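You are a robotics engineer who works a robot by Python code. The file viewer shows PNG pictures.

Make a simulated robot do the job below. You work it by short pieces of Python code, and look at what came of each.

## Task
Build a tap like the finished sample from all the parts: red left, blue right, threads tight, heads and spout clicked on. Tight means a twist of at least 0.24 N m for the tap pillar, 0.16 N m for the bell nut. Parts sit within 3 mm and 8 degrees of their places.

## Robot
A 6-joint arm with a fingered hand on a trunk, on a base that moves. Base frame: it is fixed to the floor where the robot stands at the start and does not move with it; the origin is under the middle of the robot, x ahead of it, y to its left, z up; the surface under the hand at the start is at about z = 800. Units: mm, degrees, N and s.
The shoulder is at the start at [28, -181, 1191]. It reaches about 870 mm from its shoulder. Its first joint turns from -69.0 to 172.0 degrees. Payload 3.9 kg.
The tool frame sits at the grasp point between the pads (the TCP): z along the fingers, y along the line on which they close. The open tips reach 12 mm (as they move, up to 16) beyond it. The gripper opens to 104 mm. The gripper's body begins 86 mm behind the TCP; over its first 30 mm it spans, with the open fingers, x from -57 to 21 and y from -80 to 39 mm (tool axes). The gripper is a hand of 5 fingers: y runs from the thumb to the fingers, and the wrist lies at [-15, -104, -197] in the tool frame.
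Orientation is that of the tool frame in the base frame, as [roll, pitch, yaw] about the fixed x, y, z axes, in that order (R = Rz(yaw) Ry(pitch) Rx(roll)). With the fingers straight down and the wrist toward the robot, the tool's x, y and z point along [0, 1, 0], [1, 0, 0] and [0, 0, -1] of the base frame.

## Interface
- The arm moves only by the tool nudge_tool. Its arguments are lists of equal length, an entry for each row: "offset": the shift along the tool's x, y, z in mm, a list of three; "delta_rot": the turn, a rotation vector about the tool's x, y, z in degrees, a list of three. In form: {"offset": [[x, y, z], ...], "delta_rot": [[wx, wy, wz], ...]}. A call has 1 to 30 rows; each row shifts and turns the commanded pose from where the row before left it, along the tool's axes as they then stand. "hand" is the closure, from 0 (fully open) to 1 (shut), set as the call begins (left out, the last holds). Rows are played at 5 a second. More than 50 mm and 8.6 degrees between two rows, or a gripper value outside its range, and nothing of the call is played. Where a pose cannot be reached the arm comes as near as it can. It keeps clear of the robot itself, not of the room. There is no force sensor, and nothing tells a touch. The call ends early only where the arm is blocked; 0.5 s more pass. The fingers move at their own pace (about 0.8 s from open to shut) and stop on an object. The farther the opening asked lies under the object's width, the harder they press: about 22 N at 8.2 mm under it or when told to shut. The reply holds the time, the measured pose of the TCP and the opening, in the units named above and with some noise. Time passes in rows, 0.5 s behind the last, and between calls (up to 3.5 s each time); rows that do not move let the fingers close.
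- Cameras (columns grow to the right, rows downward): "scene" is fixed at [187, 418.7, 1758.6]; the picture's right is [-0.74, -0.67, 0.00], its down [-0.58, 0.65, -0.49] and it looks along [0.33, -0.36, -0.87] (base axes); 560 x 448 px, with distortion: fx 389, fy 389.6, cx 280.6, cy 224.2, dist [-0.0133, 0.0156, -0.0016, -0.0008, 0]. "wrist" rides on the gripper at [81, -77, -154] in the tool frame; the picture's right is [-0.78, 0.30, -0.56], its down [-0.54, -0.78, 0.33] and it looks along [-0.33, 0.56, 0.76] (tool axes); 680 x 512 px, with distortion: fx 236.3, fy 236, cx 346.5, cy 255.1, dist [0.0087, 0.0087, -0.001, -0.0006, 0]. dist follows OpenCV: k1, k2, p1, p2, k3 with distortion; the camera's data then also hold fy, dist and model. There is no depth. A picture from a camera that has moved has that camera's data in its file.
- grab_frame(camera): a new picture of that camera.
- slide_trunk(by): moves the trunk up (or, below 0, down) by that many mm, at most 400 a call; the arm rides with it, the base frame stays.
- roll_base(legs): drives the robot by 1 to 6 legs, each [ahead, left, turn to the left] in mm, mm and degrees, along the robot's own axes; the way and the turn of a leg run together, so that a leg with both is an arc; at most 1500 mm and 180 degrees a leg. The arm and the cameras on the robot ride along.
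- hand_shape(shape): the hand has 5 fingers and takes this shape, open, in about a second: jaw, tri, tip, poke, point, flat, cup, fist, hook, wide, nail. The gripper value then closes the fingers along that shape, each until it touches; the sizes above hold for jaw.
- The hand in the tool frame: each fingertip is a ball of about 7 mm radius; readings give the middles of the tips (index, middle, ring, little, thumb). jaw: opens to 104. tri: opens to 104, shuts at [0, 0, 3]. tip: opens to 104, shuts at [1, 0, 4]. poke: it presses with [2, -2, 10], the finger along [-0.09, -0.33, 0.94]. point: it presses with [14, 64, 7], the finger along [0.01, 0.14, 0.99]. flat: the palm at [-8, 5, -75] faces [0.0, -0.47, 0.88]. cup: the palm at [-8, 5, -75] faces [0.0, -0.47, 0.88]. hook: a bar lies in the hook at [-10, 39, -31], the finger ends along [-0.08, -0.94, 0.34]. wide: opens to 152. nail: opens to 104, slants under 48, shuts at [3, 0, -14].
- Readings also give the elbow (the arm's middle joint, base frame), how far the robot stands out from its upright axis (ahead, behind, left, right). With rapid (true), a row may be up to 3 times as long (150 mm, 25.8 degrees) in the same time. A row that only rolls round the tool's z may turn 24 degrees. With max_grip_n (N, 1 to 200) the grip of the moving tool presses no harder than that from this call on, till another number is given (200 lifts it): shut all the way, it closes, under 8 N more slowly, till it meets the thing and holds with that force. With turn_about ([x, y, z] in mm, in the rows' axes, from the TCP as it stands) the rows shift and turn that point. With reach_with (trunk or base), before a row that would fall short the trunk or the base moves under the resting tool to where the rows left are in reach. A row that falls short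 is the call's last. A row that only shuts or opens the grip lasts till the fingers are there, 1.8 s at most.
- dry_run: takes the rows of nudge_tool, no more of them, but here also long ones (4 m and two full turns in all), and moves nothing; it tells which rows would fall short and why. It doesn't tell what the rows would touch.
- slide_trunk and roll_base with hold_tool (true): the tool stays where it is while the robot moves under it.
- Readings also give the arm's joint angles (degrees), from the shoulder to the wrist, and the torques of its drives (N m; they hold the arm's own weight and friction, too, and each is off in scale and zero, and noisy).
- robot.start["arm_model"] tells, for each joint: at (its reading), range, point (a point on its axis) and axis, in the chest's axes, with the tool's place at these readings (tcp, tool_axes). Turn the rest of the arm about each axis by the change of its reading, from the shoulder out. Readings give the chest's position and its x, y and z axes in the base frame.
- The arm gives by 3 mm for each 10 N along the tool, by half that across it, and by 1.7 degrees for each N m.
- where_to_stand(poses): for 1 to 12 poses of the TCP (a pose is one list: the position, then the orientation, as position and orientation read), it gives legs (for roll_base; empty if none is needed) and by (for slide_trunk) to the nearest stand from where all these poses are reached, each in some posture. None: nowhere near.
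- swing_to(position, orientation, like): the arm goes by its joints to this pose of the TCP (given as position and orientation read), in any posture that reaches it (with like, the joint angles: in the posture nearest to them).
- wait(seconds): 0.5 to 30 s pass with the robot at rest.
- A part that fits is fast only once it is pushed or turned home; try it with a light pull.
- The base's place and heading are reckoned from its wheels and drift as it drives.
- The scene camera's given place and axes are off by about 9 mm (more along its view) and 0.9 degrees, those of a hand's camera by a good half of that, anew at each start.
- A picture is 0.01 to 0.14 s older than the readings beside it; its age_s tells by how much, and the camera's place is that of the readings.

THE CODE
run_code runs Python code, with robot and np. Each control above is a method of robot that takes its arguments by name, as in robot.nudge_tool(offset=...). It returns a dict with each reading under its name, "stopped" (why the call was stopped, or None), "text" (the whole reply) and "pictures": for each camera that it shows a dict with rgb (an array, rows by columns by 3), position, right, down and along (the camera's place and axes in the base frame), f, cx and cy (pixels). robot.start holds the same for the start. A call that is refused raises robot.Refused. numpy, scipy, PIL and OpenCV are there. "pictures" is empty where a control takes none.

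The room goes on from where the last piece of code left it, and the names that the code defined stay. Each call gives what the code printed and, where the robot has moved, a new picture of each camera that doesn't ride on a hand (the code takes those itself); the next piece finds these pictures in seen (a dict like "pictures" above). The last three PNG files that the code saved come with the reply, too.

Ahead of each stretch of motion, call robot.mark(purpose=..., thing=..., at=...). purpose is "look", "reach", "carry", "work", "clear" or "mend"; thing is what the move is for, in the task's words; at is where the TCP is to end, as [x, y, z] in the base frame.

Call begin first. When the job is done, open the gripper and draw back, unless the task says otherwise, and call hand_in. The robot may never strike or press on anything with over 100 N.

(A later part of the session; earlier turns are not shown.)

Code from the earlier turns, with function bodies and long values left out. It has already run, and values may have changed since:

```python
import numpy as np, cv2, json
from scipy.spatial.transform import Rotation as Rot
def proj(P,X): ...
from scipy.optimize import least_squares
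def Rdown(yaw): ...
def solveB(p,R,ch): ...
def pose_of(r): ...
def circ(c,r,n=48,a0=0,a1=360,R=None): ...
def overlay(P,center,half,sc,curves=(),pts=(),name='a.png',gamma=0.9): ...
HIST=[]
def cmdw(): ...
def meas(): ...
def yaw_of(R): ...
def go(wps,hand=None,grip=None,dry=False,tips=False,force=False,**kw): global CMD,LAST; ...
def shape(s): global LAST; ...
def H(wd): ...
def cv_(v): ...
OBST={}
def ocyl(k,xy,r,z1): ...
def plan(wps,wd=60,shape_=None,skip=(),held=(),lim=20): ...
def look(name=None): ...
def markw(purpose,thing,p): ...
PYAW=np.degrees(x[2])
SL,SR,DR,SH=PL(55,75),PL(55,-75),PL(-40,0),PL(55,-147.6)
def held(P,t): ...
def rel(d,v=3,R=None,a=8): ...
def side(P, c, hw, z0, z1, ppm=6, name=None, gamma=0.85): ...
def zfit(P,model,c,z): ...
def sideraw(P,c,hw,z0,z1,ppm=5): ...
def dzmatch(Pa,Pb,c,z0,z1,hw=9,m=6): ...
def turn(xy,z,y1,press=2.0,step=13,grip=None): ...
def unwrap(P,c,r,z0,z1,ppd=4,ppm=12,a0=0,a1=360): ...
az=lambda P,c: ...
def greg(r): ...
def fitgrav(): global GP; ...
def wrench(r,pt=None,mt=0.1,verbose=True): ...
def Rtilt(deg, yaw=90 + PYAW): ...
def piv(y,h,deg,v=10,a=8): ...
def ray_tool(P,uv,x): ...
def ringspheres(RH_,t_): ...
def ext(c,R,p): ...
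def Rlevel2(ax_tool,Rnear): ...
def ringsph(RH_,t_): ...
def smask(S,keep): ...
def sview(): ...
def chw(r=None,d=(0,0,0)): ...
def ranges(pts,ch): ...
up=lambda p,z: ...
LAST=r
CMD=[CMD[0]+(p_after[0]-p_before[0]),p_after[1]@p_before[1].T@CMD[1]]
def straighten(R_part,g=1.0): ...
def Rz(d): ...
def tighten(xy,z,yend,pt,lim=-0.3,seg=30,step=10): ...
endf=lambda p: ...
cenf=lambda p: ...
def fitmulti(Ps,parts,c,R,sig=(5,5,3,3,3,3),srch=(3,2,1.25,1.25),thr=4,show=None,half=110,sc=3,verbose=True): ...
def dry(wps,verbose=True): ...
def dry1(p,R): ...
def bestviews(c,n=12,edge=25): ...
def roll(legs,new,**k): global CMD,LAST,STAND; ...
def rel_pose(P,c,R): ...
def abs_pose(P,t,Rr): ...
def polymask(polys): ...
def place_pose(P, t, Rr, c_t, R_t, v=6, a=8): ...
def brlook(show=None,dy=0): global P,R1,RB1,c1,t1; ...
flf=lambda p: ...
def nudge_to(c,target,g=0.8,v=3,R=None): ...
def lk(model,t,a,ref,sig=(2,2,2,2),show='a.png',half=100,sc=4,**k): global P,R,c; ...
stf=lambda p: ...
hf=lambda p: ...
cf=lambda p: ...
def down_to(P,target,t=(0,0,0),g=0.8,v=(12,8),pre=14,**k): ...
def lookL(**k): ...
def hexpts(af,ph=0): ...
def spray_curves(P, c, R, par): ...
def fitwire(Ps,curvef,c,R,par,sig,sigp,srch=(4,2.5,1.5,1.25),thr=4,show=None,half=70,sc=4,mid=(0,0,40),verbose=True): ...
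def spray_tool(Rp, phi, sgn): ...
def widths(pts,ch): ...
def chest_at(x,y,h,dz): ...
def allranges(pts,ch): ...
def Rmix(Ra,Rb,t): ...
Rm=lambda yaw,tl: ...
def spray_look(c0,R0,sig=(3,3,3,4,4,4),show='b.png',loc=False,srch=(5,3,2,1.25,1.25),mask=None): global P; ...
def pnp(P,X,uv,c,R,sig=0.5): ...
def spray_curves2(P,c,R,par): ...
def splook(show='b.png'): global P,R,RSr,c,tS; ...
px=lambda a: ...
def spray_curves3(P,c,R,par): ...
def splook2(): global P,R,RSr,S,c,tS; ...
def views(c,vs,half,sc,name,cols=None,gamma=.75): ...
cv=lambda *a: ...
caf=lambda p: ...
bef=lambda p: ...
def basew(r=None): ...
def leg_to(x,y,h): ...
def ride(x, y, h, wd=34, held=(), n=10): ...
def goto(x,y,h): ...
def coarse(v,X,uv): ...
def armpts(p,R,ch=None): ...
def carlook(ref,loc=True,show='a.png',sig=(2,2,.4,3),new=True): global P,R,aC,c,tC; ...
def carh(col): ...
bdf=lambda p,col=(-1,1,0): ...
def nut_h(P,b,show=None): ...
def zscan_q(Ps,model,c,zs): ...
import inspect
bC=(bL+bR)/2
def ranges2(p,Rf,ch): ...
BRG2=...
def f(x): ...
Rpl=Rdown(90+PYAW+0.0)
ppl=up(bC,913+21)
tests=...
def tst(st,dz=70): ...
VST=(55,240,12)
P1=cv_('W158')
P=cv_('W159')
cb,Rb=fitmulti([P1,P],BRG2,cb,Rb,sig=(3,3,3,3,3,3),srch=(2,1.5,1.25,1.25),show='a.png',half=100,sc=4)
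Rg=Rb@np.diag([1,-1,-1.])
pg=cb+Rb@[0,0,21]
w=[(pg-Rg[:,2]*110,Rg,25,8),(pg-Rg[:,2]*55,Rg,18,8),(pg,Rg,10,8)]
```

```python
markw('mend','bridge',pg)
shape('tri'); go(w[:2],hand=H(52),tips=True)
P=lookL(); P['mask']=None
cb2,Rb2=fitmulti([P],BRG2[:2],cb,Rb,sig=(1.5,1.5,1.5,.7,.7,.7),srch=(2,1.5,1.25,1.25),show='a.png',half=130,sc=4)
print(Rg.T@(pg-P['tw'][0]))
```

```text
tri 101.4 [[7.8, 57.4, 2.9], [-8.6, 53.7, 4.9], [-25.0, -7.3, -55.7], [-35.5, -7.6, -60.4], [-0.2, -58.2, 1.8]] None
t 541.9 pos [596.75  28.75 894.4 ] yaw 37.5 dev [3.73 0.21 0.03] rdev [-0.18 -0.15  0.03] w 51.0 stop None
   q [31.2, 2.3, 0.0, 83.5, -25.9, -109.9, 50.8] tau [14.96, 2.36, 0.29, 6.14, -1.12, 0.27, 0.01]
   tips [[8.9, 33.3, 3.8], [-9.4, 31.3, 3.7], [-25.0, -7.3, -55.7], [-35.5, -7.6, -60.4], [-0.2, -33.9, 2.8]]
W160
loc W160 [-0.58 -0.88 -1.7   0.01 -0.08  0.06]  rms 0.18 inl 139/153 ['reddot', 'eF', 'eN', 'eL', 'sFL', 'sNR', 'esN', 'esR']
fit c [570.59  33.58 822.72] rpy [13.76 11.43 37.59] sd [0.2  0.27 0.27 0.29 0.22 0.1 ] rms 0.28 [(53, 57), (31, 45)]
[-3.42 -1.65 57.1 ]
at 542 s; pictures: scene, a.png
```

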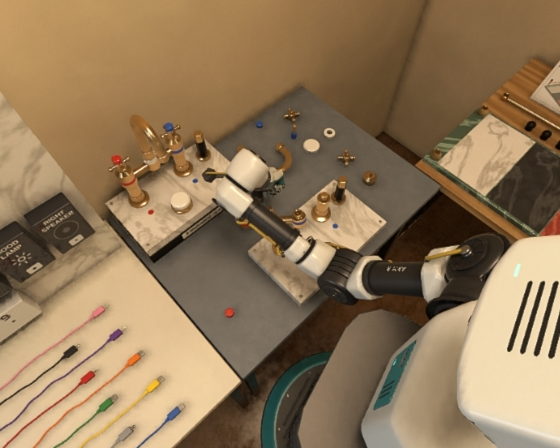

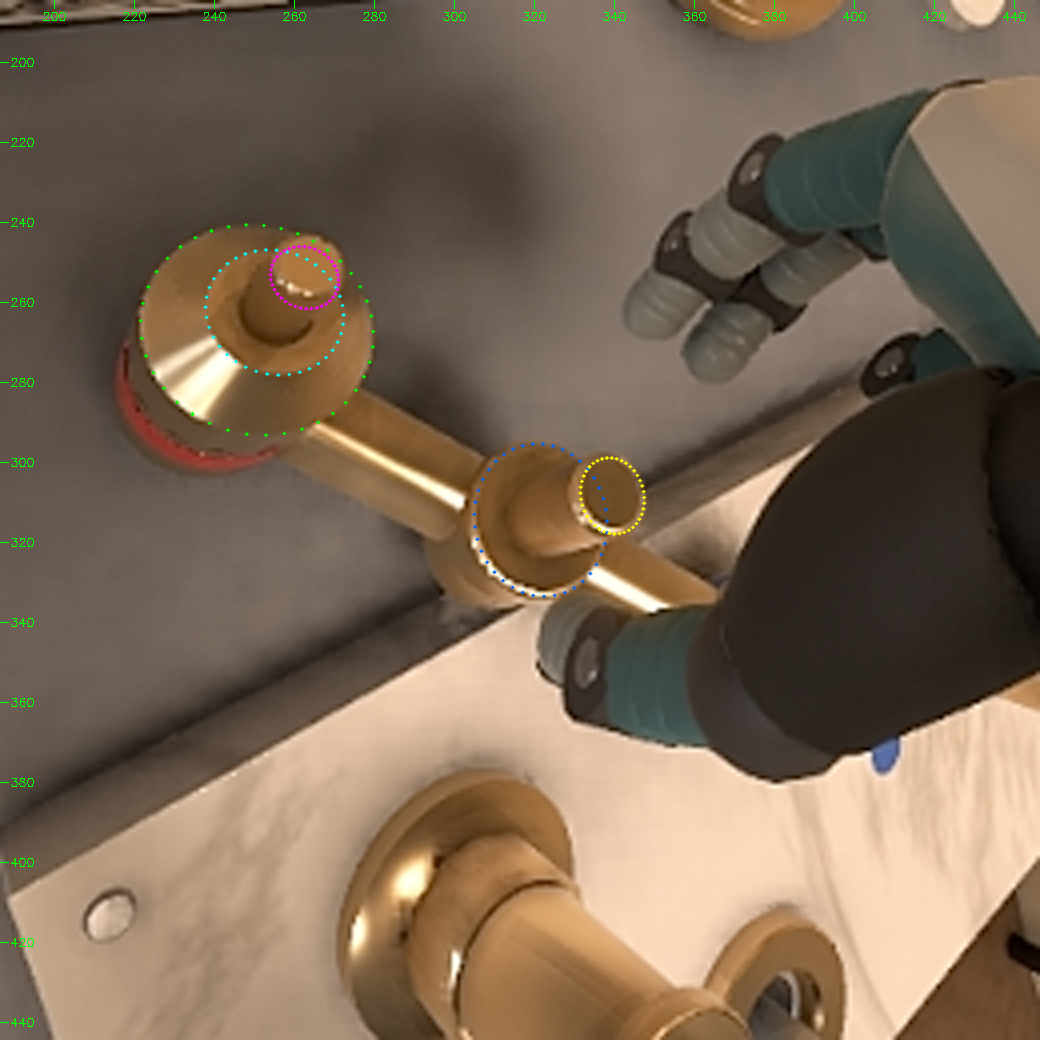

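```python
cb=(cb+cb2)/2; pg=cb+Rb@[0,0,20.5]
d=pg+Rg@[0,-1,0]-P['tw'][0]; dl=Rg.T@d; dl[:2]*=0.85; pc,Rc=cmdw()
go([(pc+Rg@(dl-[0,0,20]),Rc,13,8),(pc+Rg@dl,Rc,8,8)],tips=True); x=wrench(LAST)
P=lookL(); P['mask']=None
cb2,Rb2=fitmulti([P],BRG2[:2],cb,Rb,sig=(1.5,1.5,1.5,.7,.7,.7),srch=(2,1.5,1.25,1.25),show='a.png',half=130,sc=4)
print(Rg.T@(pg-P['tw'][0]))
```

```text
t 543.5 pos [575.72  35.26 841.5 ] yaw 37.5 dev [3.11 2.83 0.58] rdev [-0.18 -0.15  0.03] w 51.0 stop None
   q [24.9, 0.9, 0.0, 83.3, -26.4, -104.1, 54.2] tau [13.62, 2.17, 0.33, 6.34, -1.16, 0.23, -0.01]
   tips [[8.9, 33.3, 3.8], [-9.4, 31.3, 3.7], [-25.0, -7.3, -55.7], [-35.5, -7.6, -60.4], [-0.2, -33.9, 2.8]]
   F [ 0.1 -0.3  0.1] M [ 0.06 -0.03  0.05] sd Mz 0.04 dtau [-0.39  0.63  0.3   0.05  0.07 -0.02]
W161
loc W161 [ 0.12 -1.18 -0.81  0.11 -0.13  0.1 ]  rms 0.28 inl 115/122 ['reddot', 'bluedot', 'eF', 'eN', 'eL', 'sFL', 'esN', 'esR']
fit c [570.68  33.44 822.68] rpy [14.11 11.56 38.01] sd [0.16 0.23 0.2  0.23 0.18 0.12] rms 0.25 [(55, 60), (30, 39)]
[-1.63  2.08  0.5 ]
at 544 s; pictures: scene, a.png
```

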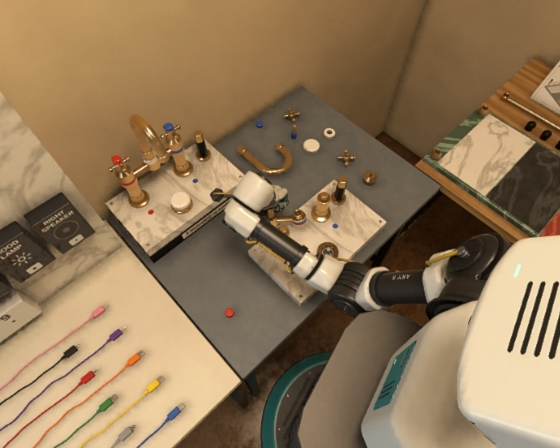

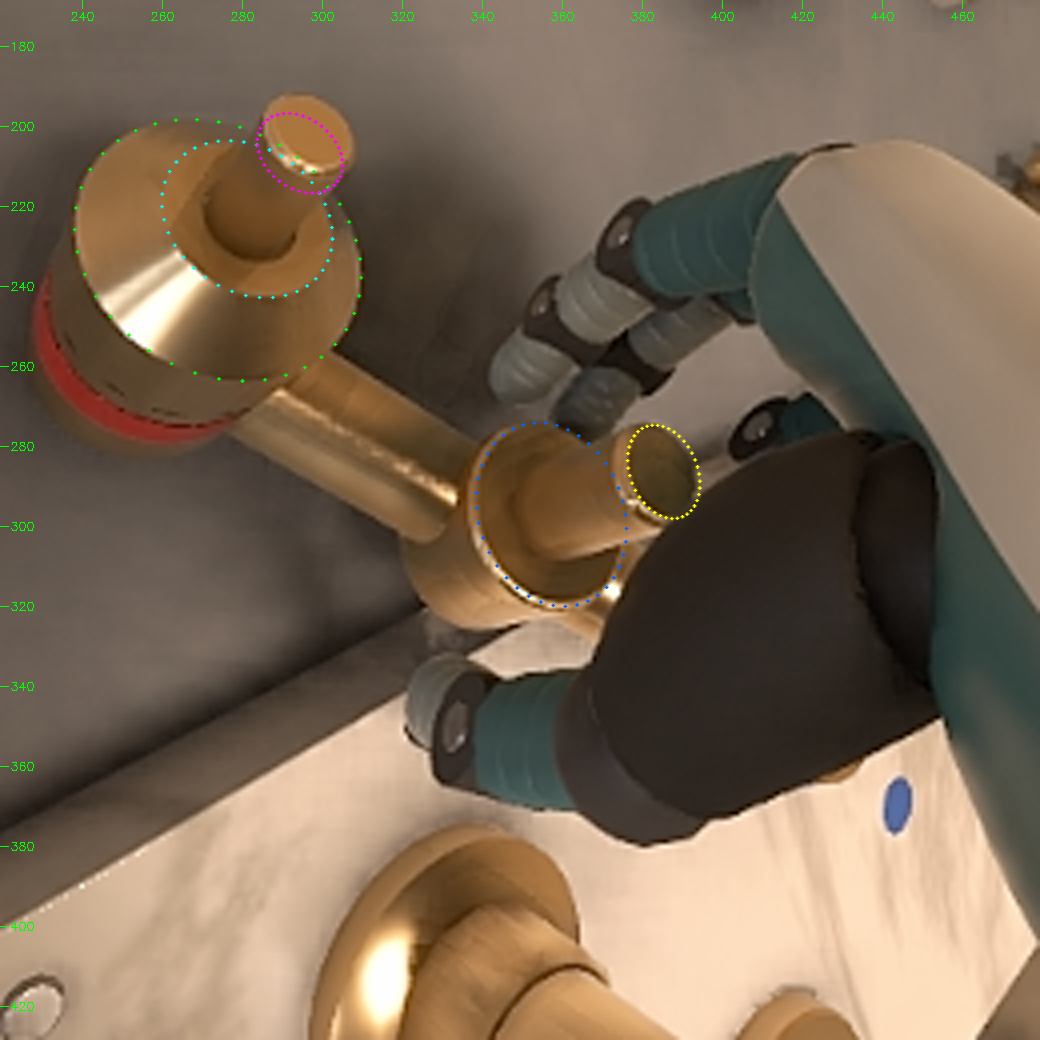

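```python
go([rel(Rg@[-1.3,0.9,0.3]),(None,3)],hand=1,tips=True); x=wrench(LAST)
go([rel([2,0,12],4),rel([5,-1,36],8)],tips=True); x=wrench(LAST)
P=lookL(); P['mask']=None
tB=np.array([0,1,20.5]); RB=np.diag([1,-1,-1.])
LEND2=[('c',20.94,28.5+18.1,-150,150),('c',12.08,28.5+27.16,0,360),('c',20,0,-50,50)]
BRG3=[((75,0,0),LEND2),((0,0,0),[('c',17.2,29.6,-130,130),('c',7.75,59.7,0,360)])]
c,R=fitmulti([P],BRG3,held(P,tB),P['tw'][1]@RB,sig=(2,2,2,3,3,3),show='a.png',half=130,sc=4)
tB,RB=P['tw'][1].T@(c-P['tw'][0]),P['tw'][1].T@R; print(tB,Rot.from_matrix(RB@np.diag([1,-1,-1])).as_rotvec(degrees=True))
```

```text
t 544.8 pos [574.98  31.67 843.1 ] yaw 37.5 dev [2.97 0.71 2.42] rdev [-0.18 -0.15  0.03] w 31.9 stop None
   q [24.7, 1.1, 0.0, 83.6, -26.3, -104.2, 54.1] tau [13.67, 1.17, 0.35, 6.12, -1.27, 0.24, 0.0]
   tips [[9.3, 21.3, 3.3], [-8.4, 22.1, 4.3], [-25.7, -7.0, -56.6], [-36.4, -7.4, -63.3], [0.5, -22.9, 3.1]]
   F [0.1 0.1 0. ] M [-0.04 -0.03  0.03] sd Mz 0.04 dtau [-0.29 -0.42  0.09 -0.06  0.08 -0.01]
t 546.9 pos [581.19  32.6  878.1 ] yaw 37.6 dev [4.18 2.65 1.42] rdev [-0.24 -0.07  0.13] w 27.1 stop None
   q [27.7, 1.4, 0.0, 86.1, -26.8, -109.0, 51.4] tau [17.73, 2.84, 0.3, 7.46, -1.82, 0.2, -0.04]
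   tips [[9.3, 21.3, 3.3], [-10.0, 22.0, 2.9], [-24.8, -5.1, -64.9], [-37.0, -5.0, -71.2], [0.3, -21.7, 3.2]]
   F [-0.1 -0.3  6.3] M [0.03 0.04 0.03] sd Mz 0.04 dtau [ 3.3   1.21  1.61 -0.66  0.01 -0.05]
W162
loc W162 [-0.34 -0.63 -0.65  0.01 -0.07  0.04]  rms 0.13 inl 122/129 ['reddot', 'eF', 'eN', 'eL', 'sFL', 'smp_sNR', 'esN', 'esR']
fit c [575.16  32.59 857.66] rpy [13.99 13.84 36.58] sd [0.22 0.25 0.33 0.24 0.35 0.21] rms 0.28 [(10, 11), (16, 20)]
[-1.32  0.91 22.39] [ 1.16 -2.27  1.57]
at 547 s; pictures: scene, a.png
```

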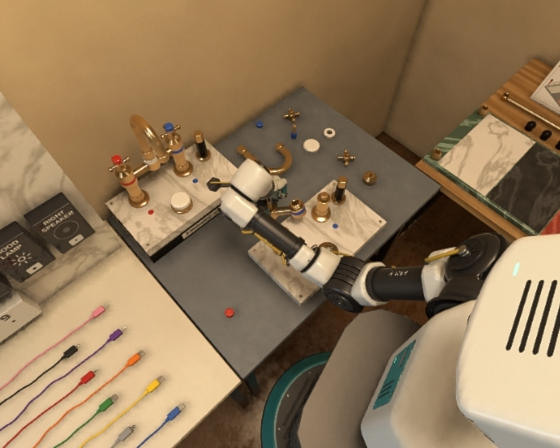

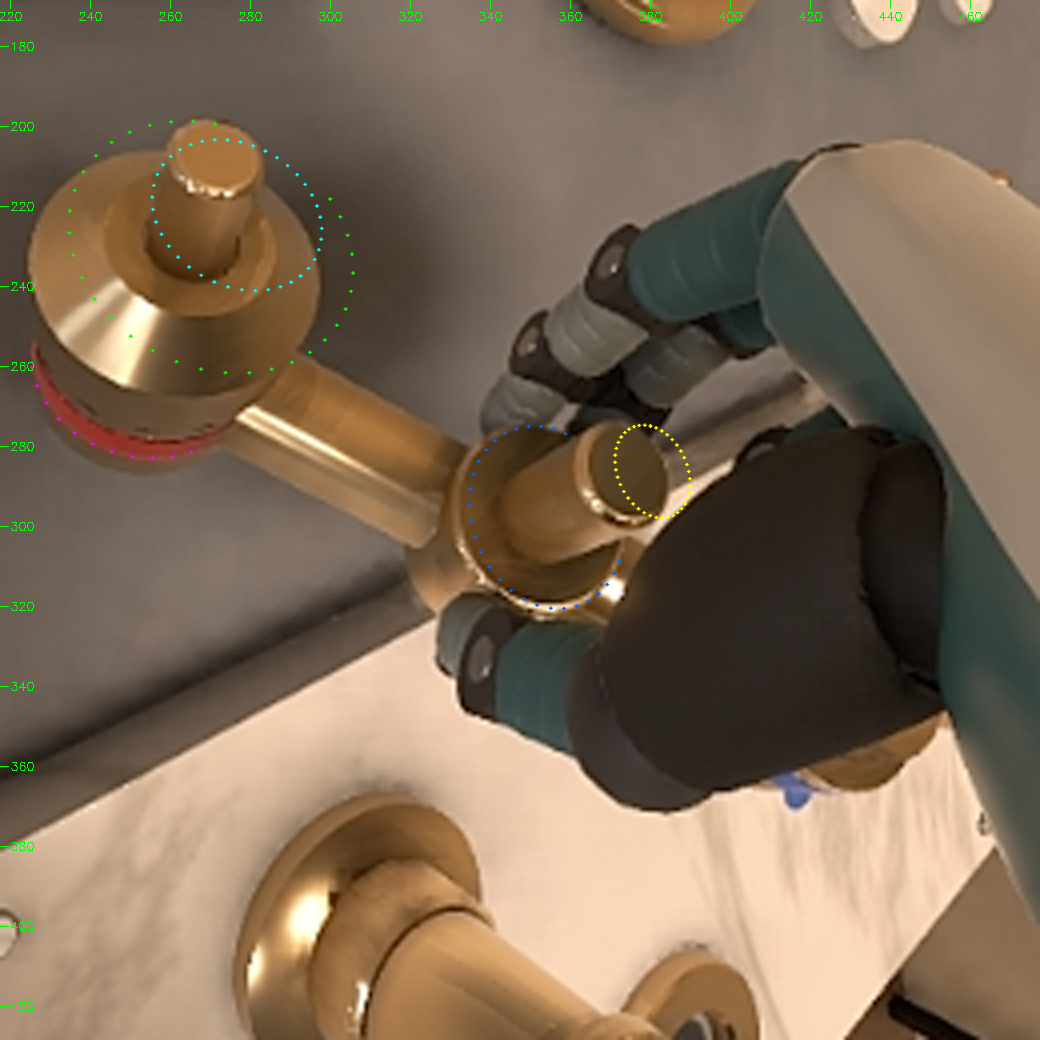

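```python
def pnpB(obs,c0,R0):
    def f(x): 
        R=Rot.from_rotvec(np.radians(x[3:])).as_matrix()@R0; return np.r_[np.concatenate([proj(Q,c0+x[:3]+R@np.array(a,float))-u for Q,a,u in obs]),x[:3]/4,x[3:]/10]
    so=least_squares(f,np.zeros(6)); print(so.x.round(1),so.fun[:-6].round(1)); return c0+so.x[:3],Rot.from_rotvec(np.radians(so.x[3:])).as_matrix()@R0
c,R=pnpB([(P,(75,0,76.5),(271.5,207.5)),(P,(75,0,55.7),(265,229.5)),(P,(75,0,46.6),(261,236.5)),(P,(0,0,59.7),(373.5,285.5)),(P,(0,0,29.6),(351,299))],c,R)
BRG3=[((75,0,0),LEND2),((0,0,0),[('c',17.2,29.6,-130,130),('c',7.75,59.7,0,360)])]
S=sview()
def inB(P,c,R):
    t,Rr=P['tw'][1].T@(c-P['tw'][0]),P['tw'][1].T@R; print('in hand',t,Rot.from_matrix(Rr@np.diag([1,-1,-1])).as_rotvec(degrees=True)); return t,Rr
c,R=fitmulti([P],BRG3,c,R,sig=(2,2,2,3,3,3),srch=(2,1.5,1.25,1.25),show='a.png',half=130,sc=4)
tB,RB=inB(P,c,R)
overlay(S,c,50,9,[c+circ(np.array([e,0,z]),r,30)@R.T for e,z,r in ((-75,0,20),(-75,27.8,20),(-75,39.3,9.6),(75,0,20))],name='b.png')
for e in (75,-75): print(e,(c+R@[e,0,0]).round(1))
```

```text
[-2.5  2.   0.1 -1.6  4.9  2.3] [ 0.3  0.4 -0.8 -0.6  0.4  0.1 -0.1 -0.   0.2 -0.1]
fit c [573.74  31.88 858.01] rpy [12.86 19.02 39.03] sd [0.2  0.31 0.28 0.4  0.25 0.13] rms 0.23 [(48, 49), (31, 32)]
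in hand [-2.92  0.6  22.43] [-0.57 -7.87  0.39]
75 [628.8  76.5 833.6]
-75 [518.7 -12.8 882.5]
at 547 s; pictures: a.png, b.png
```

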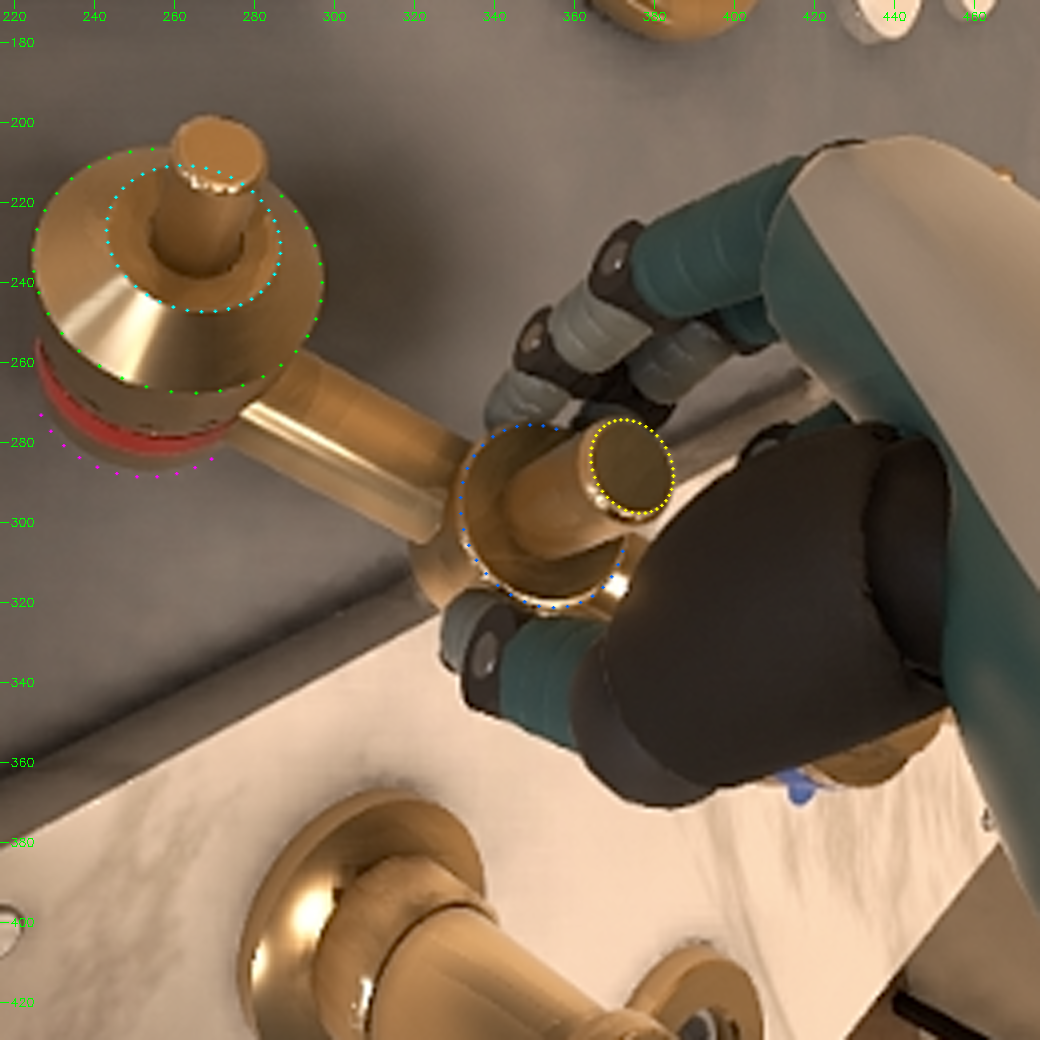

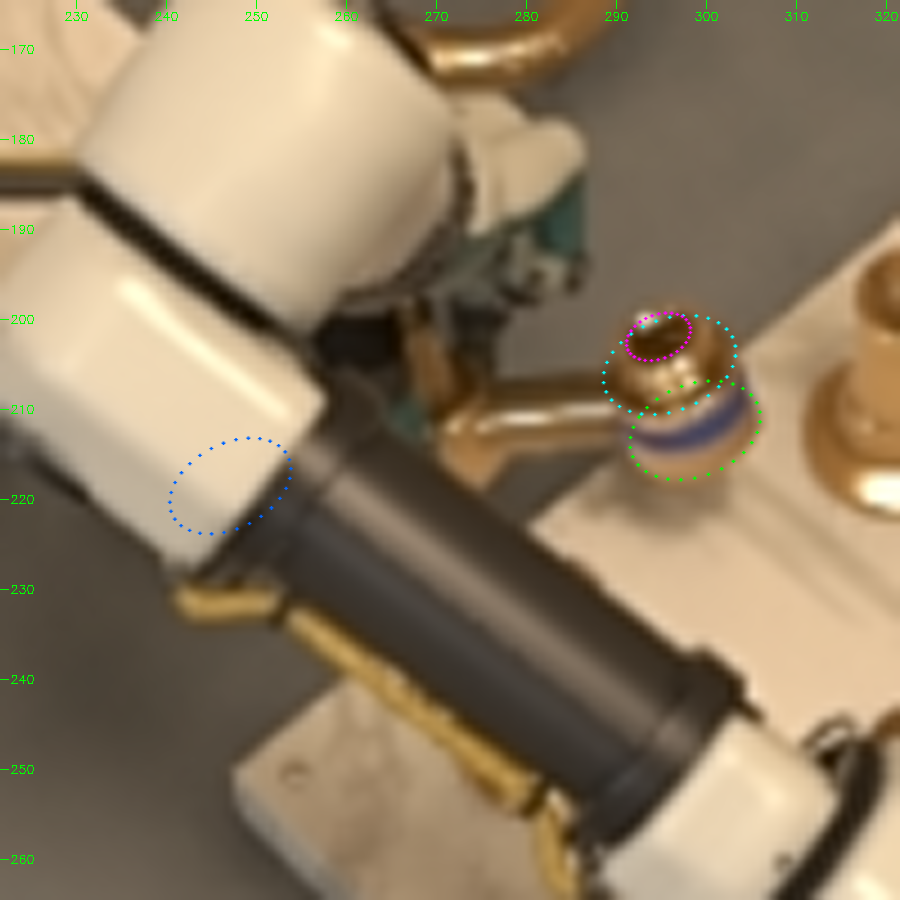

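```python
for k in ('fL','fS','fR','fP'): OBST.pop(k)
pilC=(np.array(OBST['pilL'][1])+OBST['pilR'][1])/2; print(pilC,bC,SL,SR)
BY=90+PYAW
w=[place_pose(P,tB,RB,(575,30,905),Rz(48),14,7),place_pose(P,tB,RB,(552,15,950),Rz(70),14,7),place_pose(P,tB,RB,(505,0,951),Rz(BY),14,7),place_pose(P,tB,RB,up(pilC,947),Rz(BY),7,7)]
hb=[(*(tB+RB@[e,0,z]),r,'bridge') for e,z,r in ((75,14,22),(-75,14,22),(0,14,20),(38,14,12),(-38,14,12))]
Q=plan(w,wd=28,shape_='tri',held=hb,lim=30); dry(w)
```

```text
[495.23  -1.86] [494.94  -2.25 912.88] [500.18  72.98 830.78] [490.28 -76.69 830.78]
model q min [ -28.    2.   94.  -25. -107.   42.] max [ 23.  83. 140.  33. -56.  80.] bad [(11, np.float64(14.2)), (12, np.float64(24.7)), (13, np.float64(35.6))]
clear pilR/bridge 6@5, pilL/bridge 8@13, pilL/thumb 28@1
14 rows
14 would fall short: row 13, 14 (row 13: the arm can't take that pose from this posture; short by 4.0 mm and 0.0 degrees; the last pose is in reach with the trunk moved by 50.0 mm; with reach_with the robot looks for a place from whi
at 547 s; pictures: scene
```

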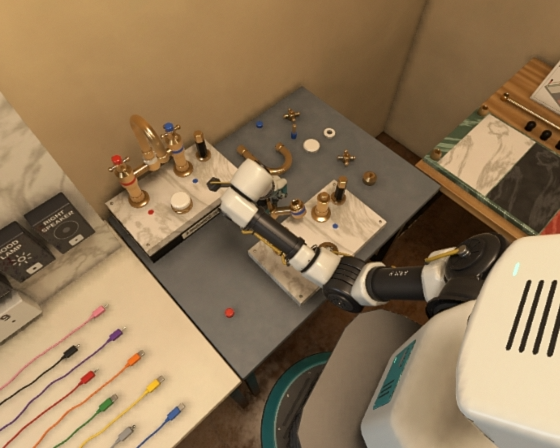

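```python
print(LAST['trunk travel left (down, up)'],LAST['chest position'])
def pp(c_t,R_t): 
    Rt=R_t@RB.T; return (np.array(c_t,float)-Rt@tB,Rt)
tests={'a':pp((575,30,920),Rz(48)),'b':pp((552,15,950),Rz(70)),'c':pp((505,0,951),Rz(BY)),'hov':pp(up(pilC,947),Rz(BY)),'place':pp(up(pilC,905),Rz(BY)),'out':pp(up(pilC,990),Rz(BY))}
b0=basew()
for st,dz in [(b0,70),(b0,100),(b0,130),(b0,160),((30,245,10),70),((20,260,8),70),((40,240,8),70),((40,240,8),100)]:
    ch=chest_at(*st,dz); print(np.round(st),dz,[(k,None if solveB(p,R,ch) is None else solveB(p,R,ch)[:3].round().tolist()) for k,(p,R) in tests.items()])
```

```text
[-367.0, 90.0] [41.9, 240.6, 1263.8]
[ 57. 241.  12.] 70 [('a', [9.0, 3.0, 104.0]), ('b', [3.0, 16.0, 117.0]), ('c', [-11.0, 36.0, 127.0]), ('hov', [-14.0, 38.0, 129.0]), ('place', [-15.0, 31.0, 123.0]), ('out', [-14.0, 47.0, 134.0])]
[ 57. 241.  12.] 100 [('a', [7.0, 3.0, 99.0]), ('b', [1.0, 15.0, 112.0]), ('c', [-12.0, 31.0, 122.0]), ('hov', [-14.0, 32.0, 123.0]), ('place', [-15.0, 27.0, 117.0]), ('out', [-13.0, 38.0, 129.0])]
[ 57. 241.  12.] 130 [('a', [5.0, 2.0, 93.0]), ('b', [-1.0, 13.0, 107.0]), ('c', [-12.0, 26.0, 117.0]), ('hov', [-15.0, 27.0, 118.0]), ('place', [-15.0, 23.0, 112.0]), ('out', [-14.0, 32.0, 124.0])]
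[ 57. 241.  12.] 160 [('a', [4.0, 2.0, 87.0]), ('b', [-2.0, 12.0, 101.0]), ('c', [-13.0, 23.0, 111.0]), ('hov', [-15.0, 23.0, 112.0]), ('place', [-15.0, 20.0, 105.0]), ('out', [-14.0, 28.0, 119.0])]
[ 30 245  10] 70 [('a', [14.0, 2.0, 97.0]), ('b', [9.0, 13.0, 110.0]), ('c', [-2.0, 29.0, 121.0]), ('hov', [-5.0, 30.0, 122.0]), ('place', [-7.0, 26.0, 117.0]), ('out', [-2.0, 35.0, 127.0])]
[ 20 260   8] 70 [('a', [17.0, 2.0, 93.0]), ('b', [12.0, 13.0, 106.0]), ('c', [2.0, 28.0, 117.0]), ('hov', [-1.0, 29.0, 119.0]), ('place', [-3.0, 25.0, 113.0]), ('out', [2.0, 33.0, 123.0])]
[ 40 240   8] 70 [('a', [14.0, -2.0, 97.0]), ('b', [10.0, 9.0, 111.0]), ('c', [-1.0, 24.0, 121.0]), ('hov', [-3.0, 25.0, 123.0]), ('place', [-5.0, 21.0, 118.0]), ('out', [0.0, 29.0, 127.0])]
[ 40 240   8] 100 [('a', [12.0, -2.0, 92.0]), ('b', [7.0, 8.0, 106.0]), ('c', [-3.0, 21.0, 117.0]), ('hov', [-5.0, 22.0, 118.0]), ('place', [-6.0, 19.0, 112.0]), ('out', [-2.0, 25.0, 123.0])]
at 547 s; pictures: none, as the robot has not moved
```

```python
last=None
for i,(cm,me,r) in enumerate(HIST):
    z=round(r['chest position'][2]/5)*5
    if z!=last: print(i,r['time_s'],r['chest position'],r['trunk travel left (down, up)'],r['robot x, y, heading']); last=z
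print(chw()); print(chest_at(*basew(),0))
```

```text
0 14.4 [-26.4, 386.4, 1194.6] [-297.0, 160.0] [-17.6, 389.8, 0.3]
28 81.1 [-27.3, 387.7, 1192.4] [-297.0, 160.0] [-17.6, 389.8, 0.3]
30 89.5 [-26.0, 387.9, 1193.7] [-297.0, 160.0] [-17.7, 389.8, 0.3]
32 97.8 [-26.6, 387.8, 1192.4] [-297.0, 160.0] [-17.6, 389.8, 0.3]
33 101.5 [-26.5, 386.0, 1193.9] [-297.0, 160.0] [-17.7, 389.8, 0.3]
35 109.6 [-26.1, 386.6, 1192.3] [-297.0, 160.0] [-17.7, 389.8, 0.3]
36 114.0 [-26.5, 386.9, 1193.4] [-297.0, 160.0] [-17.6, 389.8, 0.3]
42 138.0 [-29.8, 386.0, 1192.5] [-297.0, 160.0] [-17.9, 389.9, 0.3]
43 140.6 [-26.5, 387.6, 1193.6] [-297.0, 160.0] [-17.6, 389.8, 0.3]
49 150.5 [-25.7, 385.7, 1192.3] [-297.0, 160.0] [-17.6, 389.8, 0.3]
50 152.0 [-27.4, 387.5, 1193.2] [-297.0, 160.0] [-17.6, 389.8, 0.3]
52 154.5 [-24.5, 386.2, 1192.5] [-297.0, 160.0] [-17.6, 389.8, 0.3]
53 158.0 [-24.5, 386.2, 1192.6] [-297.0, 160.0] [-17.6, 389.8, 0.3]
61 173.0 [-27.7, 385.1, 1192.2] [-297.0, 160.0] [-17.6, 389.8, 0.3]
65 180.2 [-27.8, 386.1, 1192.6] [-297.0, 160.0] [-17.6, 389.8, 0.3]
71 197.2 [-39.8, 387.4, 1262.8] [-367.0, 90.0] [-17.6, 389.8, 0.3]
82 230.6 [-39.5, 386.4, 1262.5] [-367.0, 90.0] [-17.7, 389.8, 0.3]
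83 235.3 [-38.8, 384.5, 1263.2] [-367.0, 90.0] [-17.6, 389.8, 0.3]
88 257.3 [-39.0, 387.3, 1262.4] [-367.0, 90.0] [-17.7, 389.8, 0.3]
89 261.4 [-38.7, 384.6, 1263.4] [-367.0, 90.0] [-17.6, 389.8, 0.3]
165 418.8 [80.8, 117.4, 1261.6] [-367.0, 90.0] [97.7, 128.6, 24.7]
166 424.8 [-15.4, 392.2, 1263.0] [-367.0, 90.0] [11.9, 395.0, 0.2]
(array([  35.75,  233.51, 1263.8 ]), array([[ 0.98, -0.2 ,  0.02],
       [ 0.2 ,  0.98,  0.  ],
       [-0.02,  0.  ,  1.  ]]))
(array([  34.29,  231.09, 1264.5 ]), array([[ 0.98, -0.2 ,  0.02],
       [ 0.2 ,  0.98,  0.  ],
       [-0.02,  0.  ,  1.  ]]))
at 547 s; pictures: none, as the robot has not moved
```

```python
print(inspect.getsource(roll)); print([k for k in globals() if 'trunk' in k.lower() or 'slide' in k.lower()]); print(CMD[0],pose_of(LAST)[0])
```

```text
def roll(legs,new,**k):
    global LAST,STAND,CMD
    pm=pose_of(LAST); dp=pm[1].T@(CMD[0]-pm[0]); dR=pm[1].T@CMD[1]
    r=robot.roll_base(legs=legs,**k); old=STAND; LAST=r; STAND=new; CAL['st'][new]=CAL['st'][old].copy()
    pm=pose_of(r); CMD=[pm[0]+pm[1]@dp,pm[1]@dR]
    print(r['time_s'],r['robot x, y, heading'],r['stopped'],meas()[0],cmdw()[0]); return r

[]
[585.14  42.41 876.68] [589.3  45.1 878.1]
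at 547 s; pictures: none, as the robot has not moved
```

```python
def trunk(by,**k):
    global LAST,CMD
    pm=pose_of(LAST); dp=CMD[0]-pm[0]; dR=CMD[1]@pm[1].T
    r=robot.slide_trunk(by=by,**k); LAST=r; pm=pose_of(r); CMD=[pm[0]+dp,dR@pm[1]]
    print(r['time_s'],r['stopped'],r['trunk travel left (down, up)'],r['chest position'],meas()[0],r['width'],r['fingertips']); return r
markw('mend','bridge',up(pilC,934))
trunk(70)
def lookB(show='a.png',sig=(2,2,2,3,4,3),srch=(5,3,2,1.25,1.25),loc=True):
    global P,c,R,tB,RB
    P=lookL() if loc else look(); P['mask']=None
    c,R=fitmulti([P],BRG3,held(P,tB),P['tw'][1]@RB,sig=sig,srch=srch,show=show,half=130,sc=4); tB,RB=inB(P,c,R)
    print('L',(c+R@[75,0,0]).round(1),'R',(c+R@[-75,0,0]).round(1))
lookB()
```

```text
548.3 None [-437.0, 20.0] [36.9, 239.1, 1334.1] [580.89  32.71 948.  ] 25.7 [[9.3, 21.3, 3.3], [-7.4, 21.8, 4.1], [-24.8, -5.1, -64.9], [-37.0, -5.0, -71.2], [0.7, -22.7, 3.0]]
W163
loc W163 [-1.05 -0.67 -2.12  0.01 -0.06 -0.08]  rms 0.22 inl 171/190 ['reddot', 'smp_blue', 'eF', 'eN', 'eL', 'sFR', 'smp_sNR', 'esN', 'esR']
fit c [573.78  30.35 925.53] rpy [11.17 19.18 40.55] sd [0.14 0.15 0.27 0.19 0.19 0.1 ] rms 0.24 [(62, 65), (26, 31)]
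in hand [-2.92  2.59 23.04] [-2.79 -8.27 -1.08]
L [627.6  76.4 900.9] R [520.  -15.7 950.2]
at 548 s; pictures: scene, a.png
```

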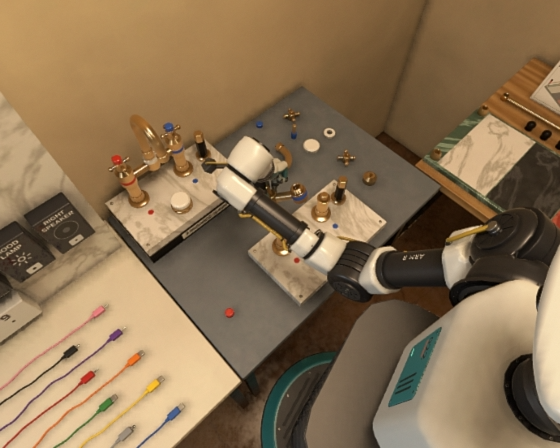

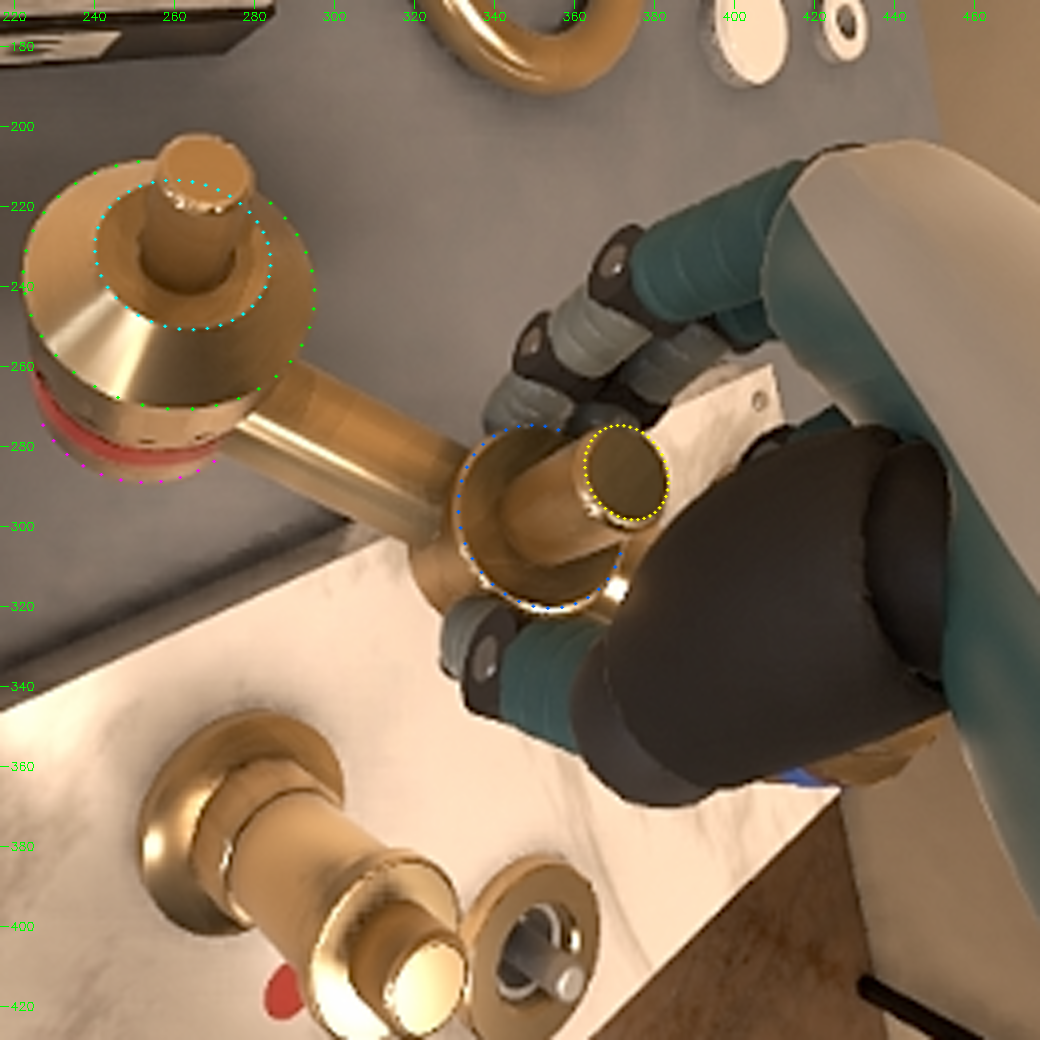

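```python
w=[place_pose(P,tB,RB,(552,15,952),Rz(66),12,6),place_pose(P,tB,RB,(510,2,953),Rz(BY),12,6),place_pose(P,tB,RB,up(pilC,946),Rz(BY),7,6)]
hb=[(*(tB+RB@[e,0,z]),r,'bridge') for e,z,r in ((75,14,22),(-75,14,22),(0,14,20),(38,14,12),(-38,14,12))]
Q=plan(w,wd=28,shape_='tri',held=hb,lim=30)
go(w,tips=True); lookB()
print('target L',SL,'R',SR)
```

```text
model q min [ -16.    3.   92.  -23. -106.   42.] max [ 23.  43. 130.  25. -74.  49.] bad []
clear pilR/bridge 8@12, pilL/bridge 8@12
13 rows
t 552.0 pos [493.84  -2.13 970.8 ] yaw 84.9 dev [4.66 2.66 2.43] rdev [-0.49 -0.11  0.09] w 26.6 stop None
   q [-12.9, 39.5, 0.0, 130.5, 23.1, -78.2, 43.7] tau [8.29, 9.31, 0.3, 7.1, -1.71, 1.24, 0.05]
   tips [[8.8, 19.8, 4.1], [-9.0, 21.1, 2.8], [-24.8, -5.1, -64.9], [-37.0, -5.0, -71.2], [0.7, -22.7, 3.0]]
W164
loc W164 [ 0.13 -1.31  0.58  0.09 -0.03  0.05]  rms 0.17 inl 313/324 ['reddot', 'bluedot', 'smp_red', 'smp_blue', 'eF', 'eR', 'eN', 'eL', 'sFL', 'sNR', 'sNL', 'smp_sNR', 'smp_sFR', 'smp_sNL', 'esN', 'esR']
fit c [495.14  -3.66 949.7 ] rpy [ 0.08  4.13 86.23] sd [0.19 0.15 0.26 0.22 0.16 0.12] rms 0.19 [(56, 57), (24, 29)]
in hand [-5.07  1.73 21.44] [ -2.68 -12.2   -0.88]
L [500.1  71.  944.3] R [490.2 -78.3 955.1]
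target L [500.18  72.98 830.78] R [490.28 -76.69 830.78]
at 552 s; pictures: scene, a.png
```

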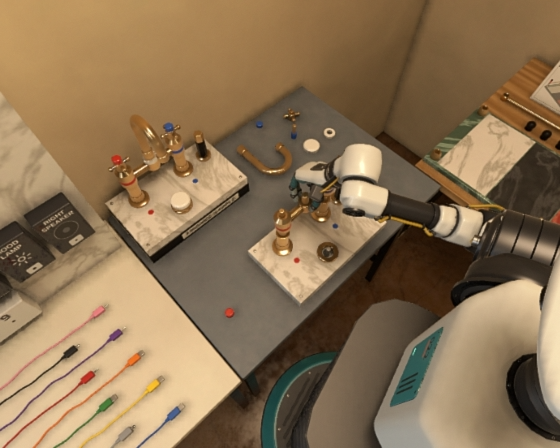

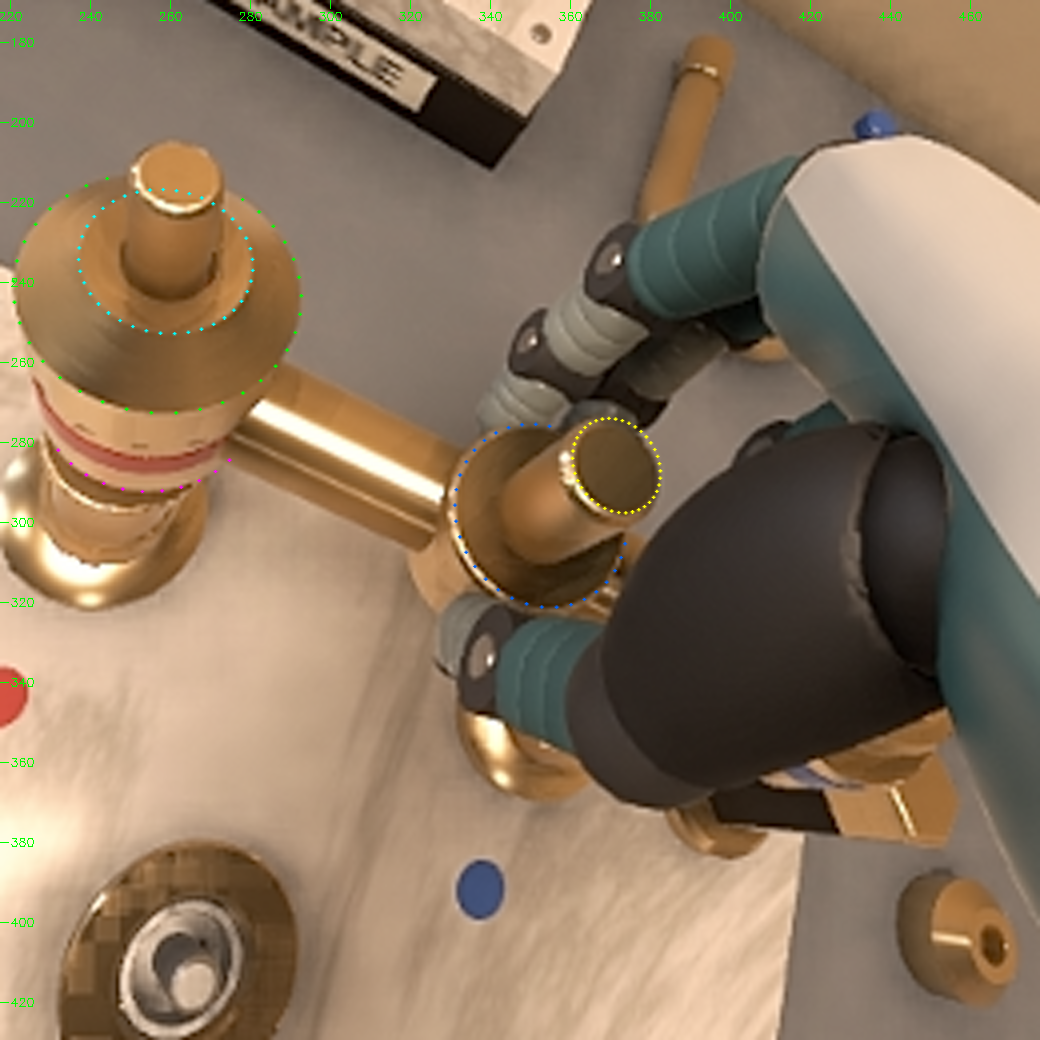

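```python
tgt=up((bC[:2]+pilC)/2,935)
w=[place_pose(P,tB,RB,tgt,Rz(BY)@Rot.from_euler('y',0.3,degrees=True).as_matrix(),5,2)]
Q=plan(w,wd=28,shape_='tri',lim=15)
go(w,tips=True); x=wrench(LAST); lookB()
```

```text
model q min [-19.  43. 128.  25. -72.  47.] max [-16.  45. 130.  27. -67.  49.] bad []
clear 
3 rows
t 553.0 pos [492.84  -2.32 958.4 ] yaw 84.9 dev [3.84 2.33 4.65] rdev [-0.31 -0.04  0.11] w 26.6 stop None
   q [-16.4, 42.9, 0.0, 128.8, 26.2, -70.4, 47.1] tau [7.13, 10.64, 0.31, 7.02, -1.62, 1.5, 0.13]
   tips [[8.8, 19.8, 4.1], [-9.0, 21.1, 2.8], [-24.8, -5.1, -64.9], [-37.0, -5.0, -71.2], [0.7, -22.7, 3.0]]
   F [0.7 0.1 5.8] M [ 0.03 -0.03 -0.03] sd Mz 0.06 dtau [ 1.42  1.86  1.88 -0.54  0.82  0.14]
W165
loc W165 [ 0.15 -1.2   0.53  0.05 -0.06  0.1 ]  rms 0.20 inl 290/296 ['reddot', 'bluedot', 'smp_red', 'smp_blue', 'eR', 'eN', 'eL', 'sNL', 'smp_sNR', 'smp_sFR', 'smp_sNL', 'esN', 'esR']
fit c [493.96  -1.13 935.05] rpy [ 0.48  0.54 86.43] sd [0.2  0.17 0.28 0.23 0.19 0.11] rms 0.22 [(59, 61), (24, 33)]
in hand [-5.16  1.59 21.92] [ -2.31 -12.39  -1.  ]
L [498.6  73.7 934.3] R [489.3 -76.  935.8]
at 553 s; pictures: scene, a.png
```

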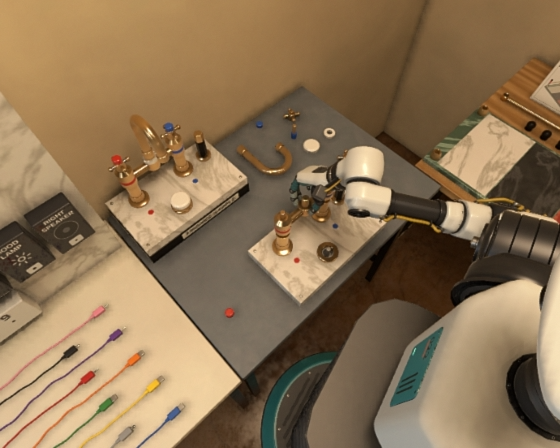

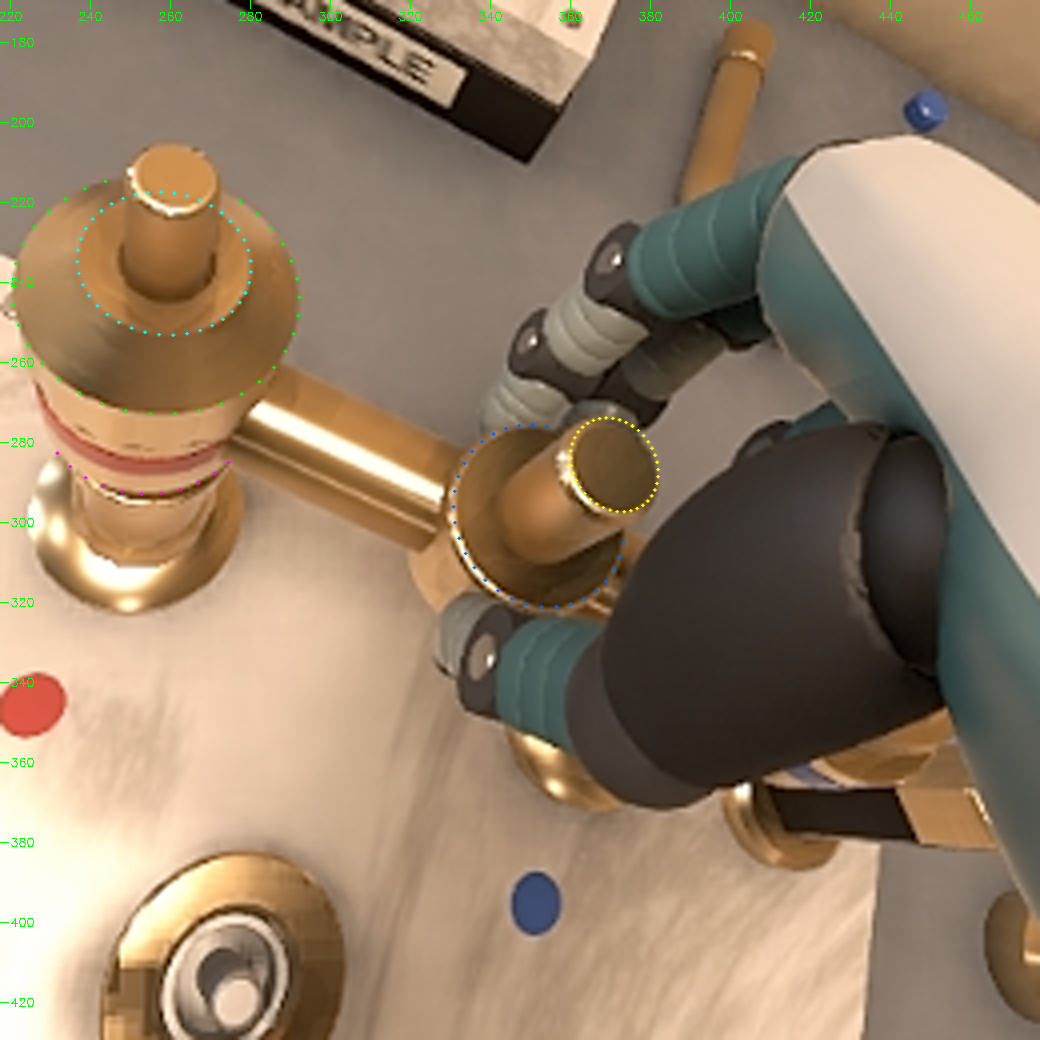

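```python
go([rel([1.0,-0.8,-2.5],3),rel([1.0,-0.8,-11],3)],tips=True); x=wrench(LAST); lookB()
```

```text
t 554.1 pos [494.34  -2.84 945.5 ] yaw 84.9 dev [4.34 2.61 2.75] rdev [-0.31 -0.04  0.11] w 26.6 stop None
   q [-16.3, 40.7, 0.0, 126.9, 25.2, -69.4, 44.9] tau [7.03, 10.42, 0.27, 7.22, -1.66, 1.38, 0.12]
   tips [[8.8, 19.8, 4.1], [-9.0, 21.1, 2.8], [-24.8, -5.1, -64.9], [-37.0, -5.0, -71.2], [0.7, -22.7, 3.0]]
   F [ 0.1 -0.5  6.3] M [ 0.03 -0.03 -0.05] sd Mz 0.06 dtau [ 1.33  1.85  1.91 -0.59  0.69  0.13]
W166
loc W166 [-0.21 -0.62  0.24  0.08 -0.04  0.02]  rms 0.17 inl 276/283 ['reddot', 'bluedot', 'smp_red', 'smp_blue', 'eR', 'eN', 'eL', 'sNL', 'smp_sNR', 'smp_sFR', 'esN', 'esR']
fit c [495.93  -3.26 923.49] rpy [-0.04  1.08 86.5 ] sd [0.24 0.18 0.27 0.24 0.22 0.12] rms 0.24 [(54, 60), (29, 36)]
in hand [-5.49  1.99 21.34] [ -2.88 -13.01  -1.08]
L [500.5  71.6 922.1] R [491.4 -78.1 924.9]
at 554 s; pictures: scene, a.png
```

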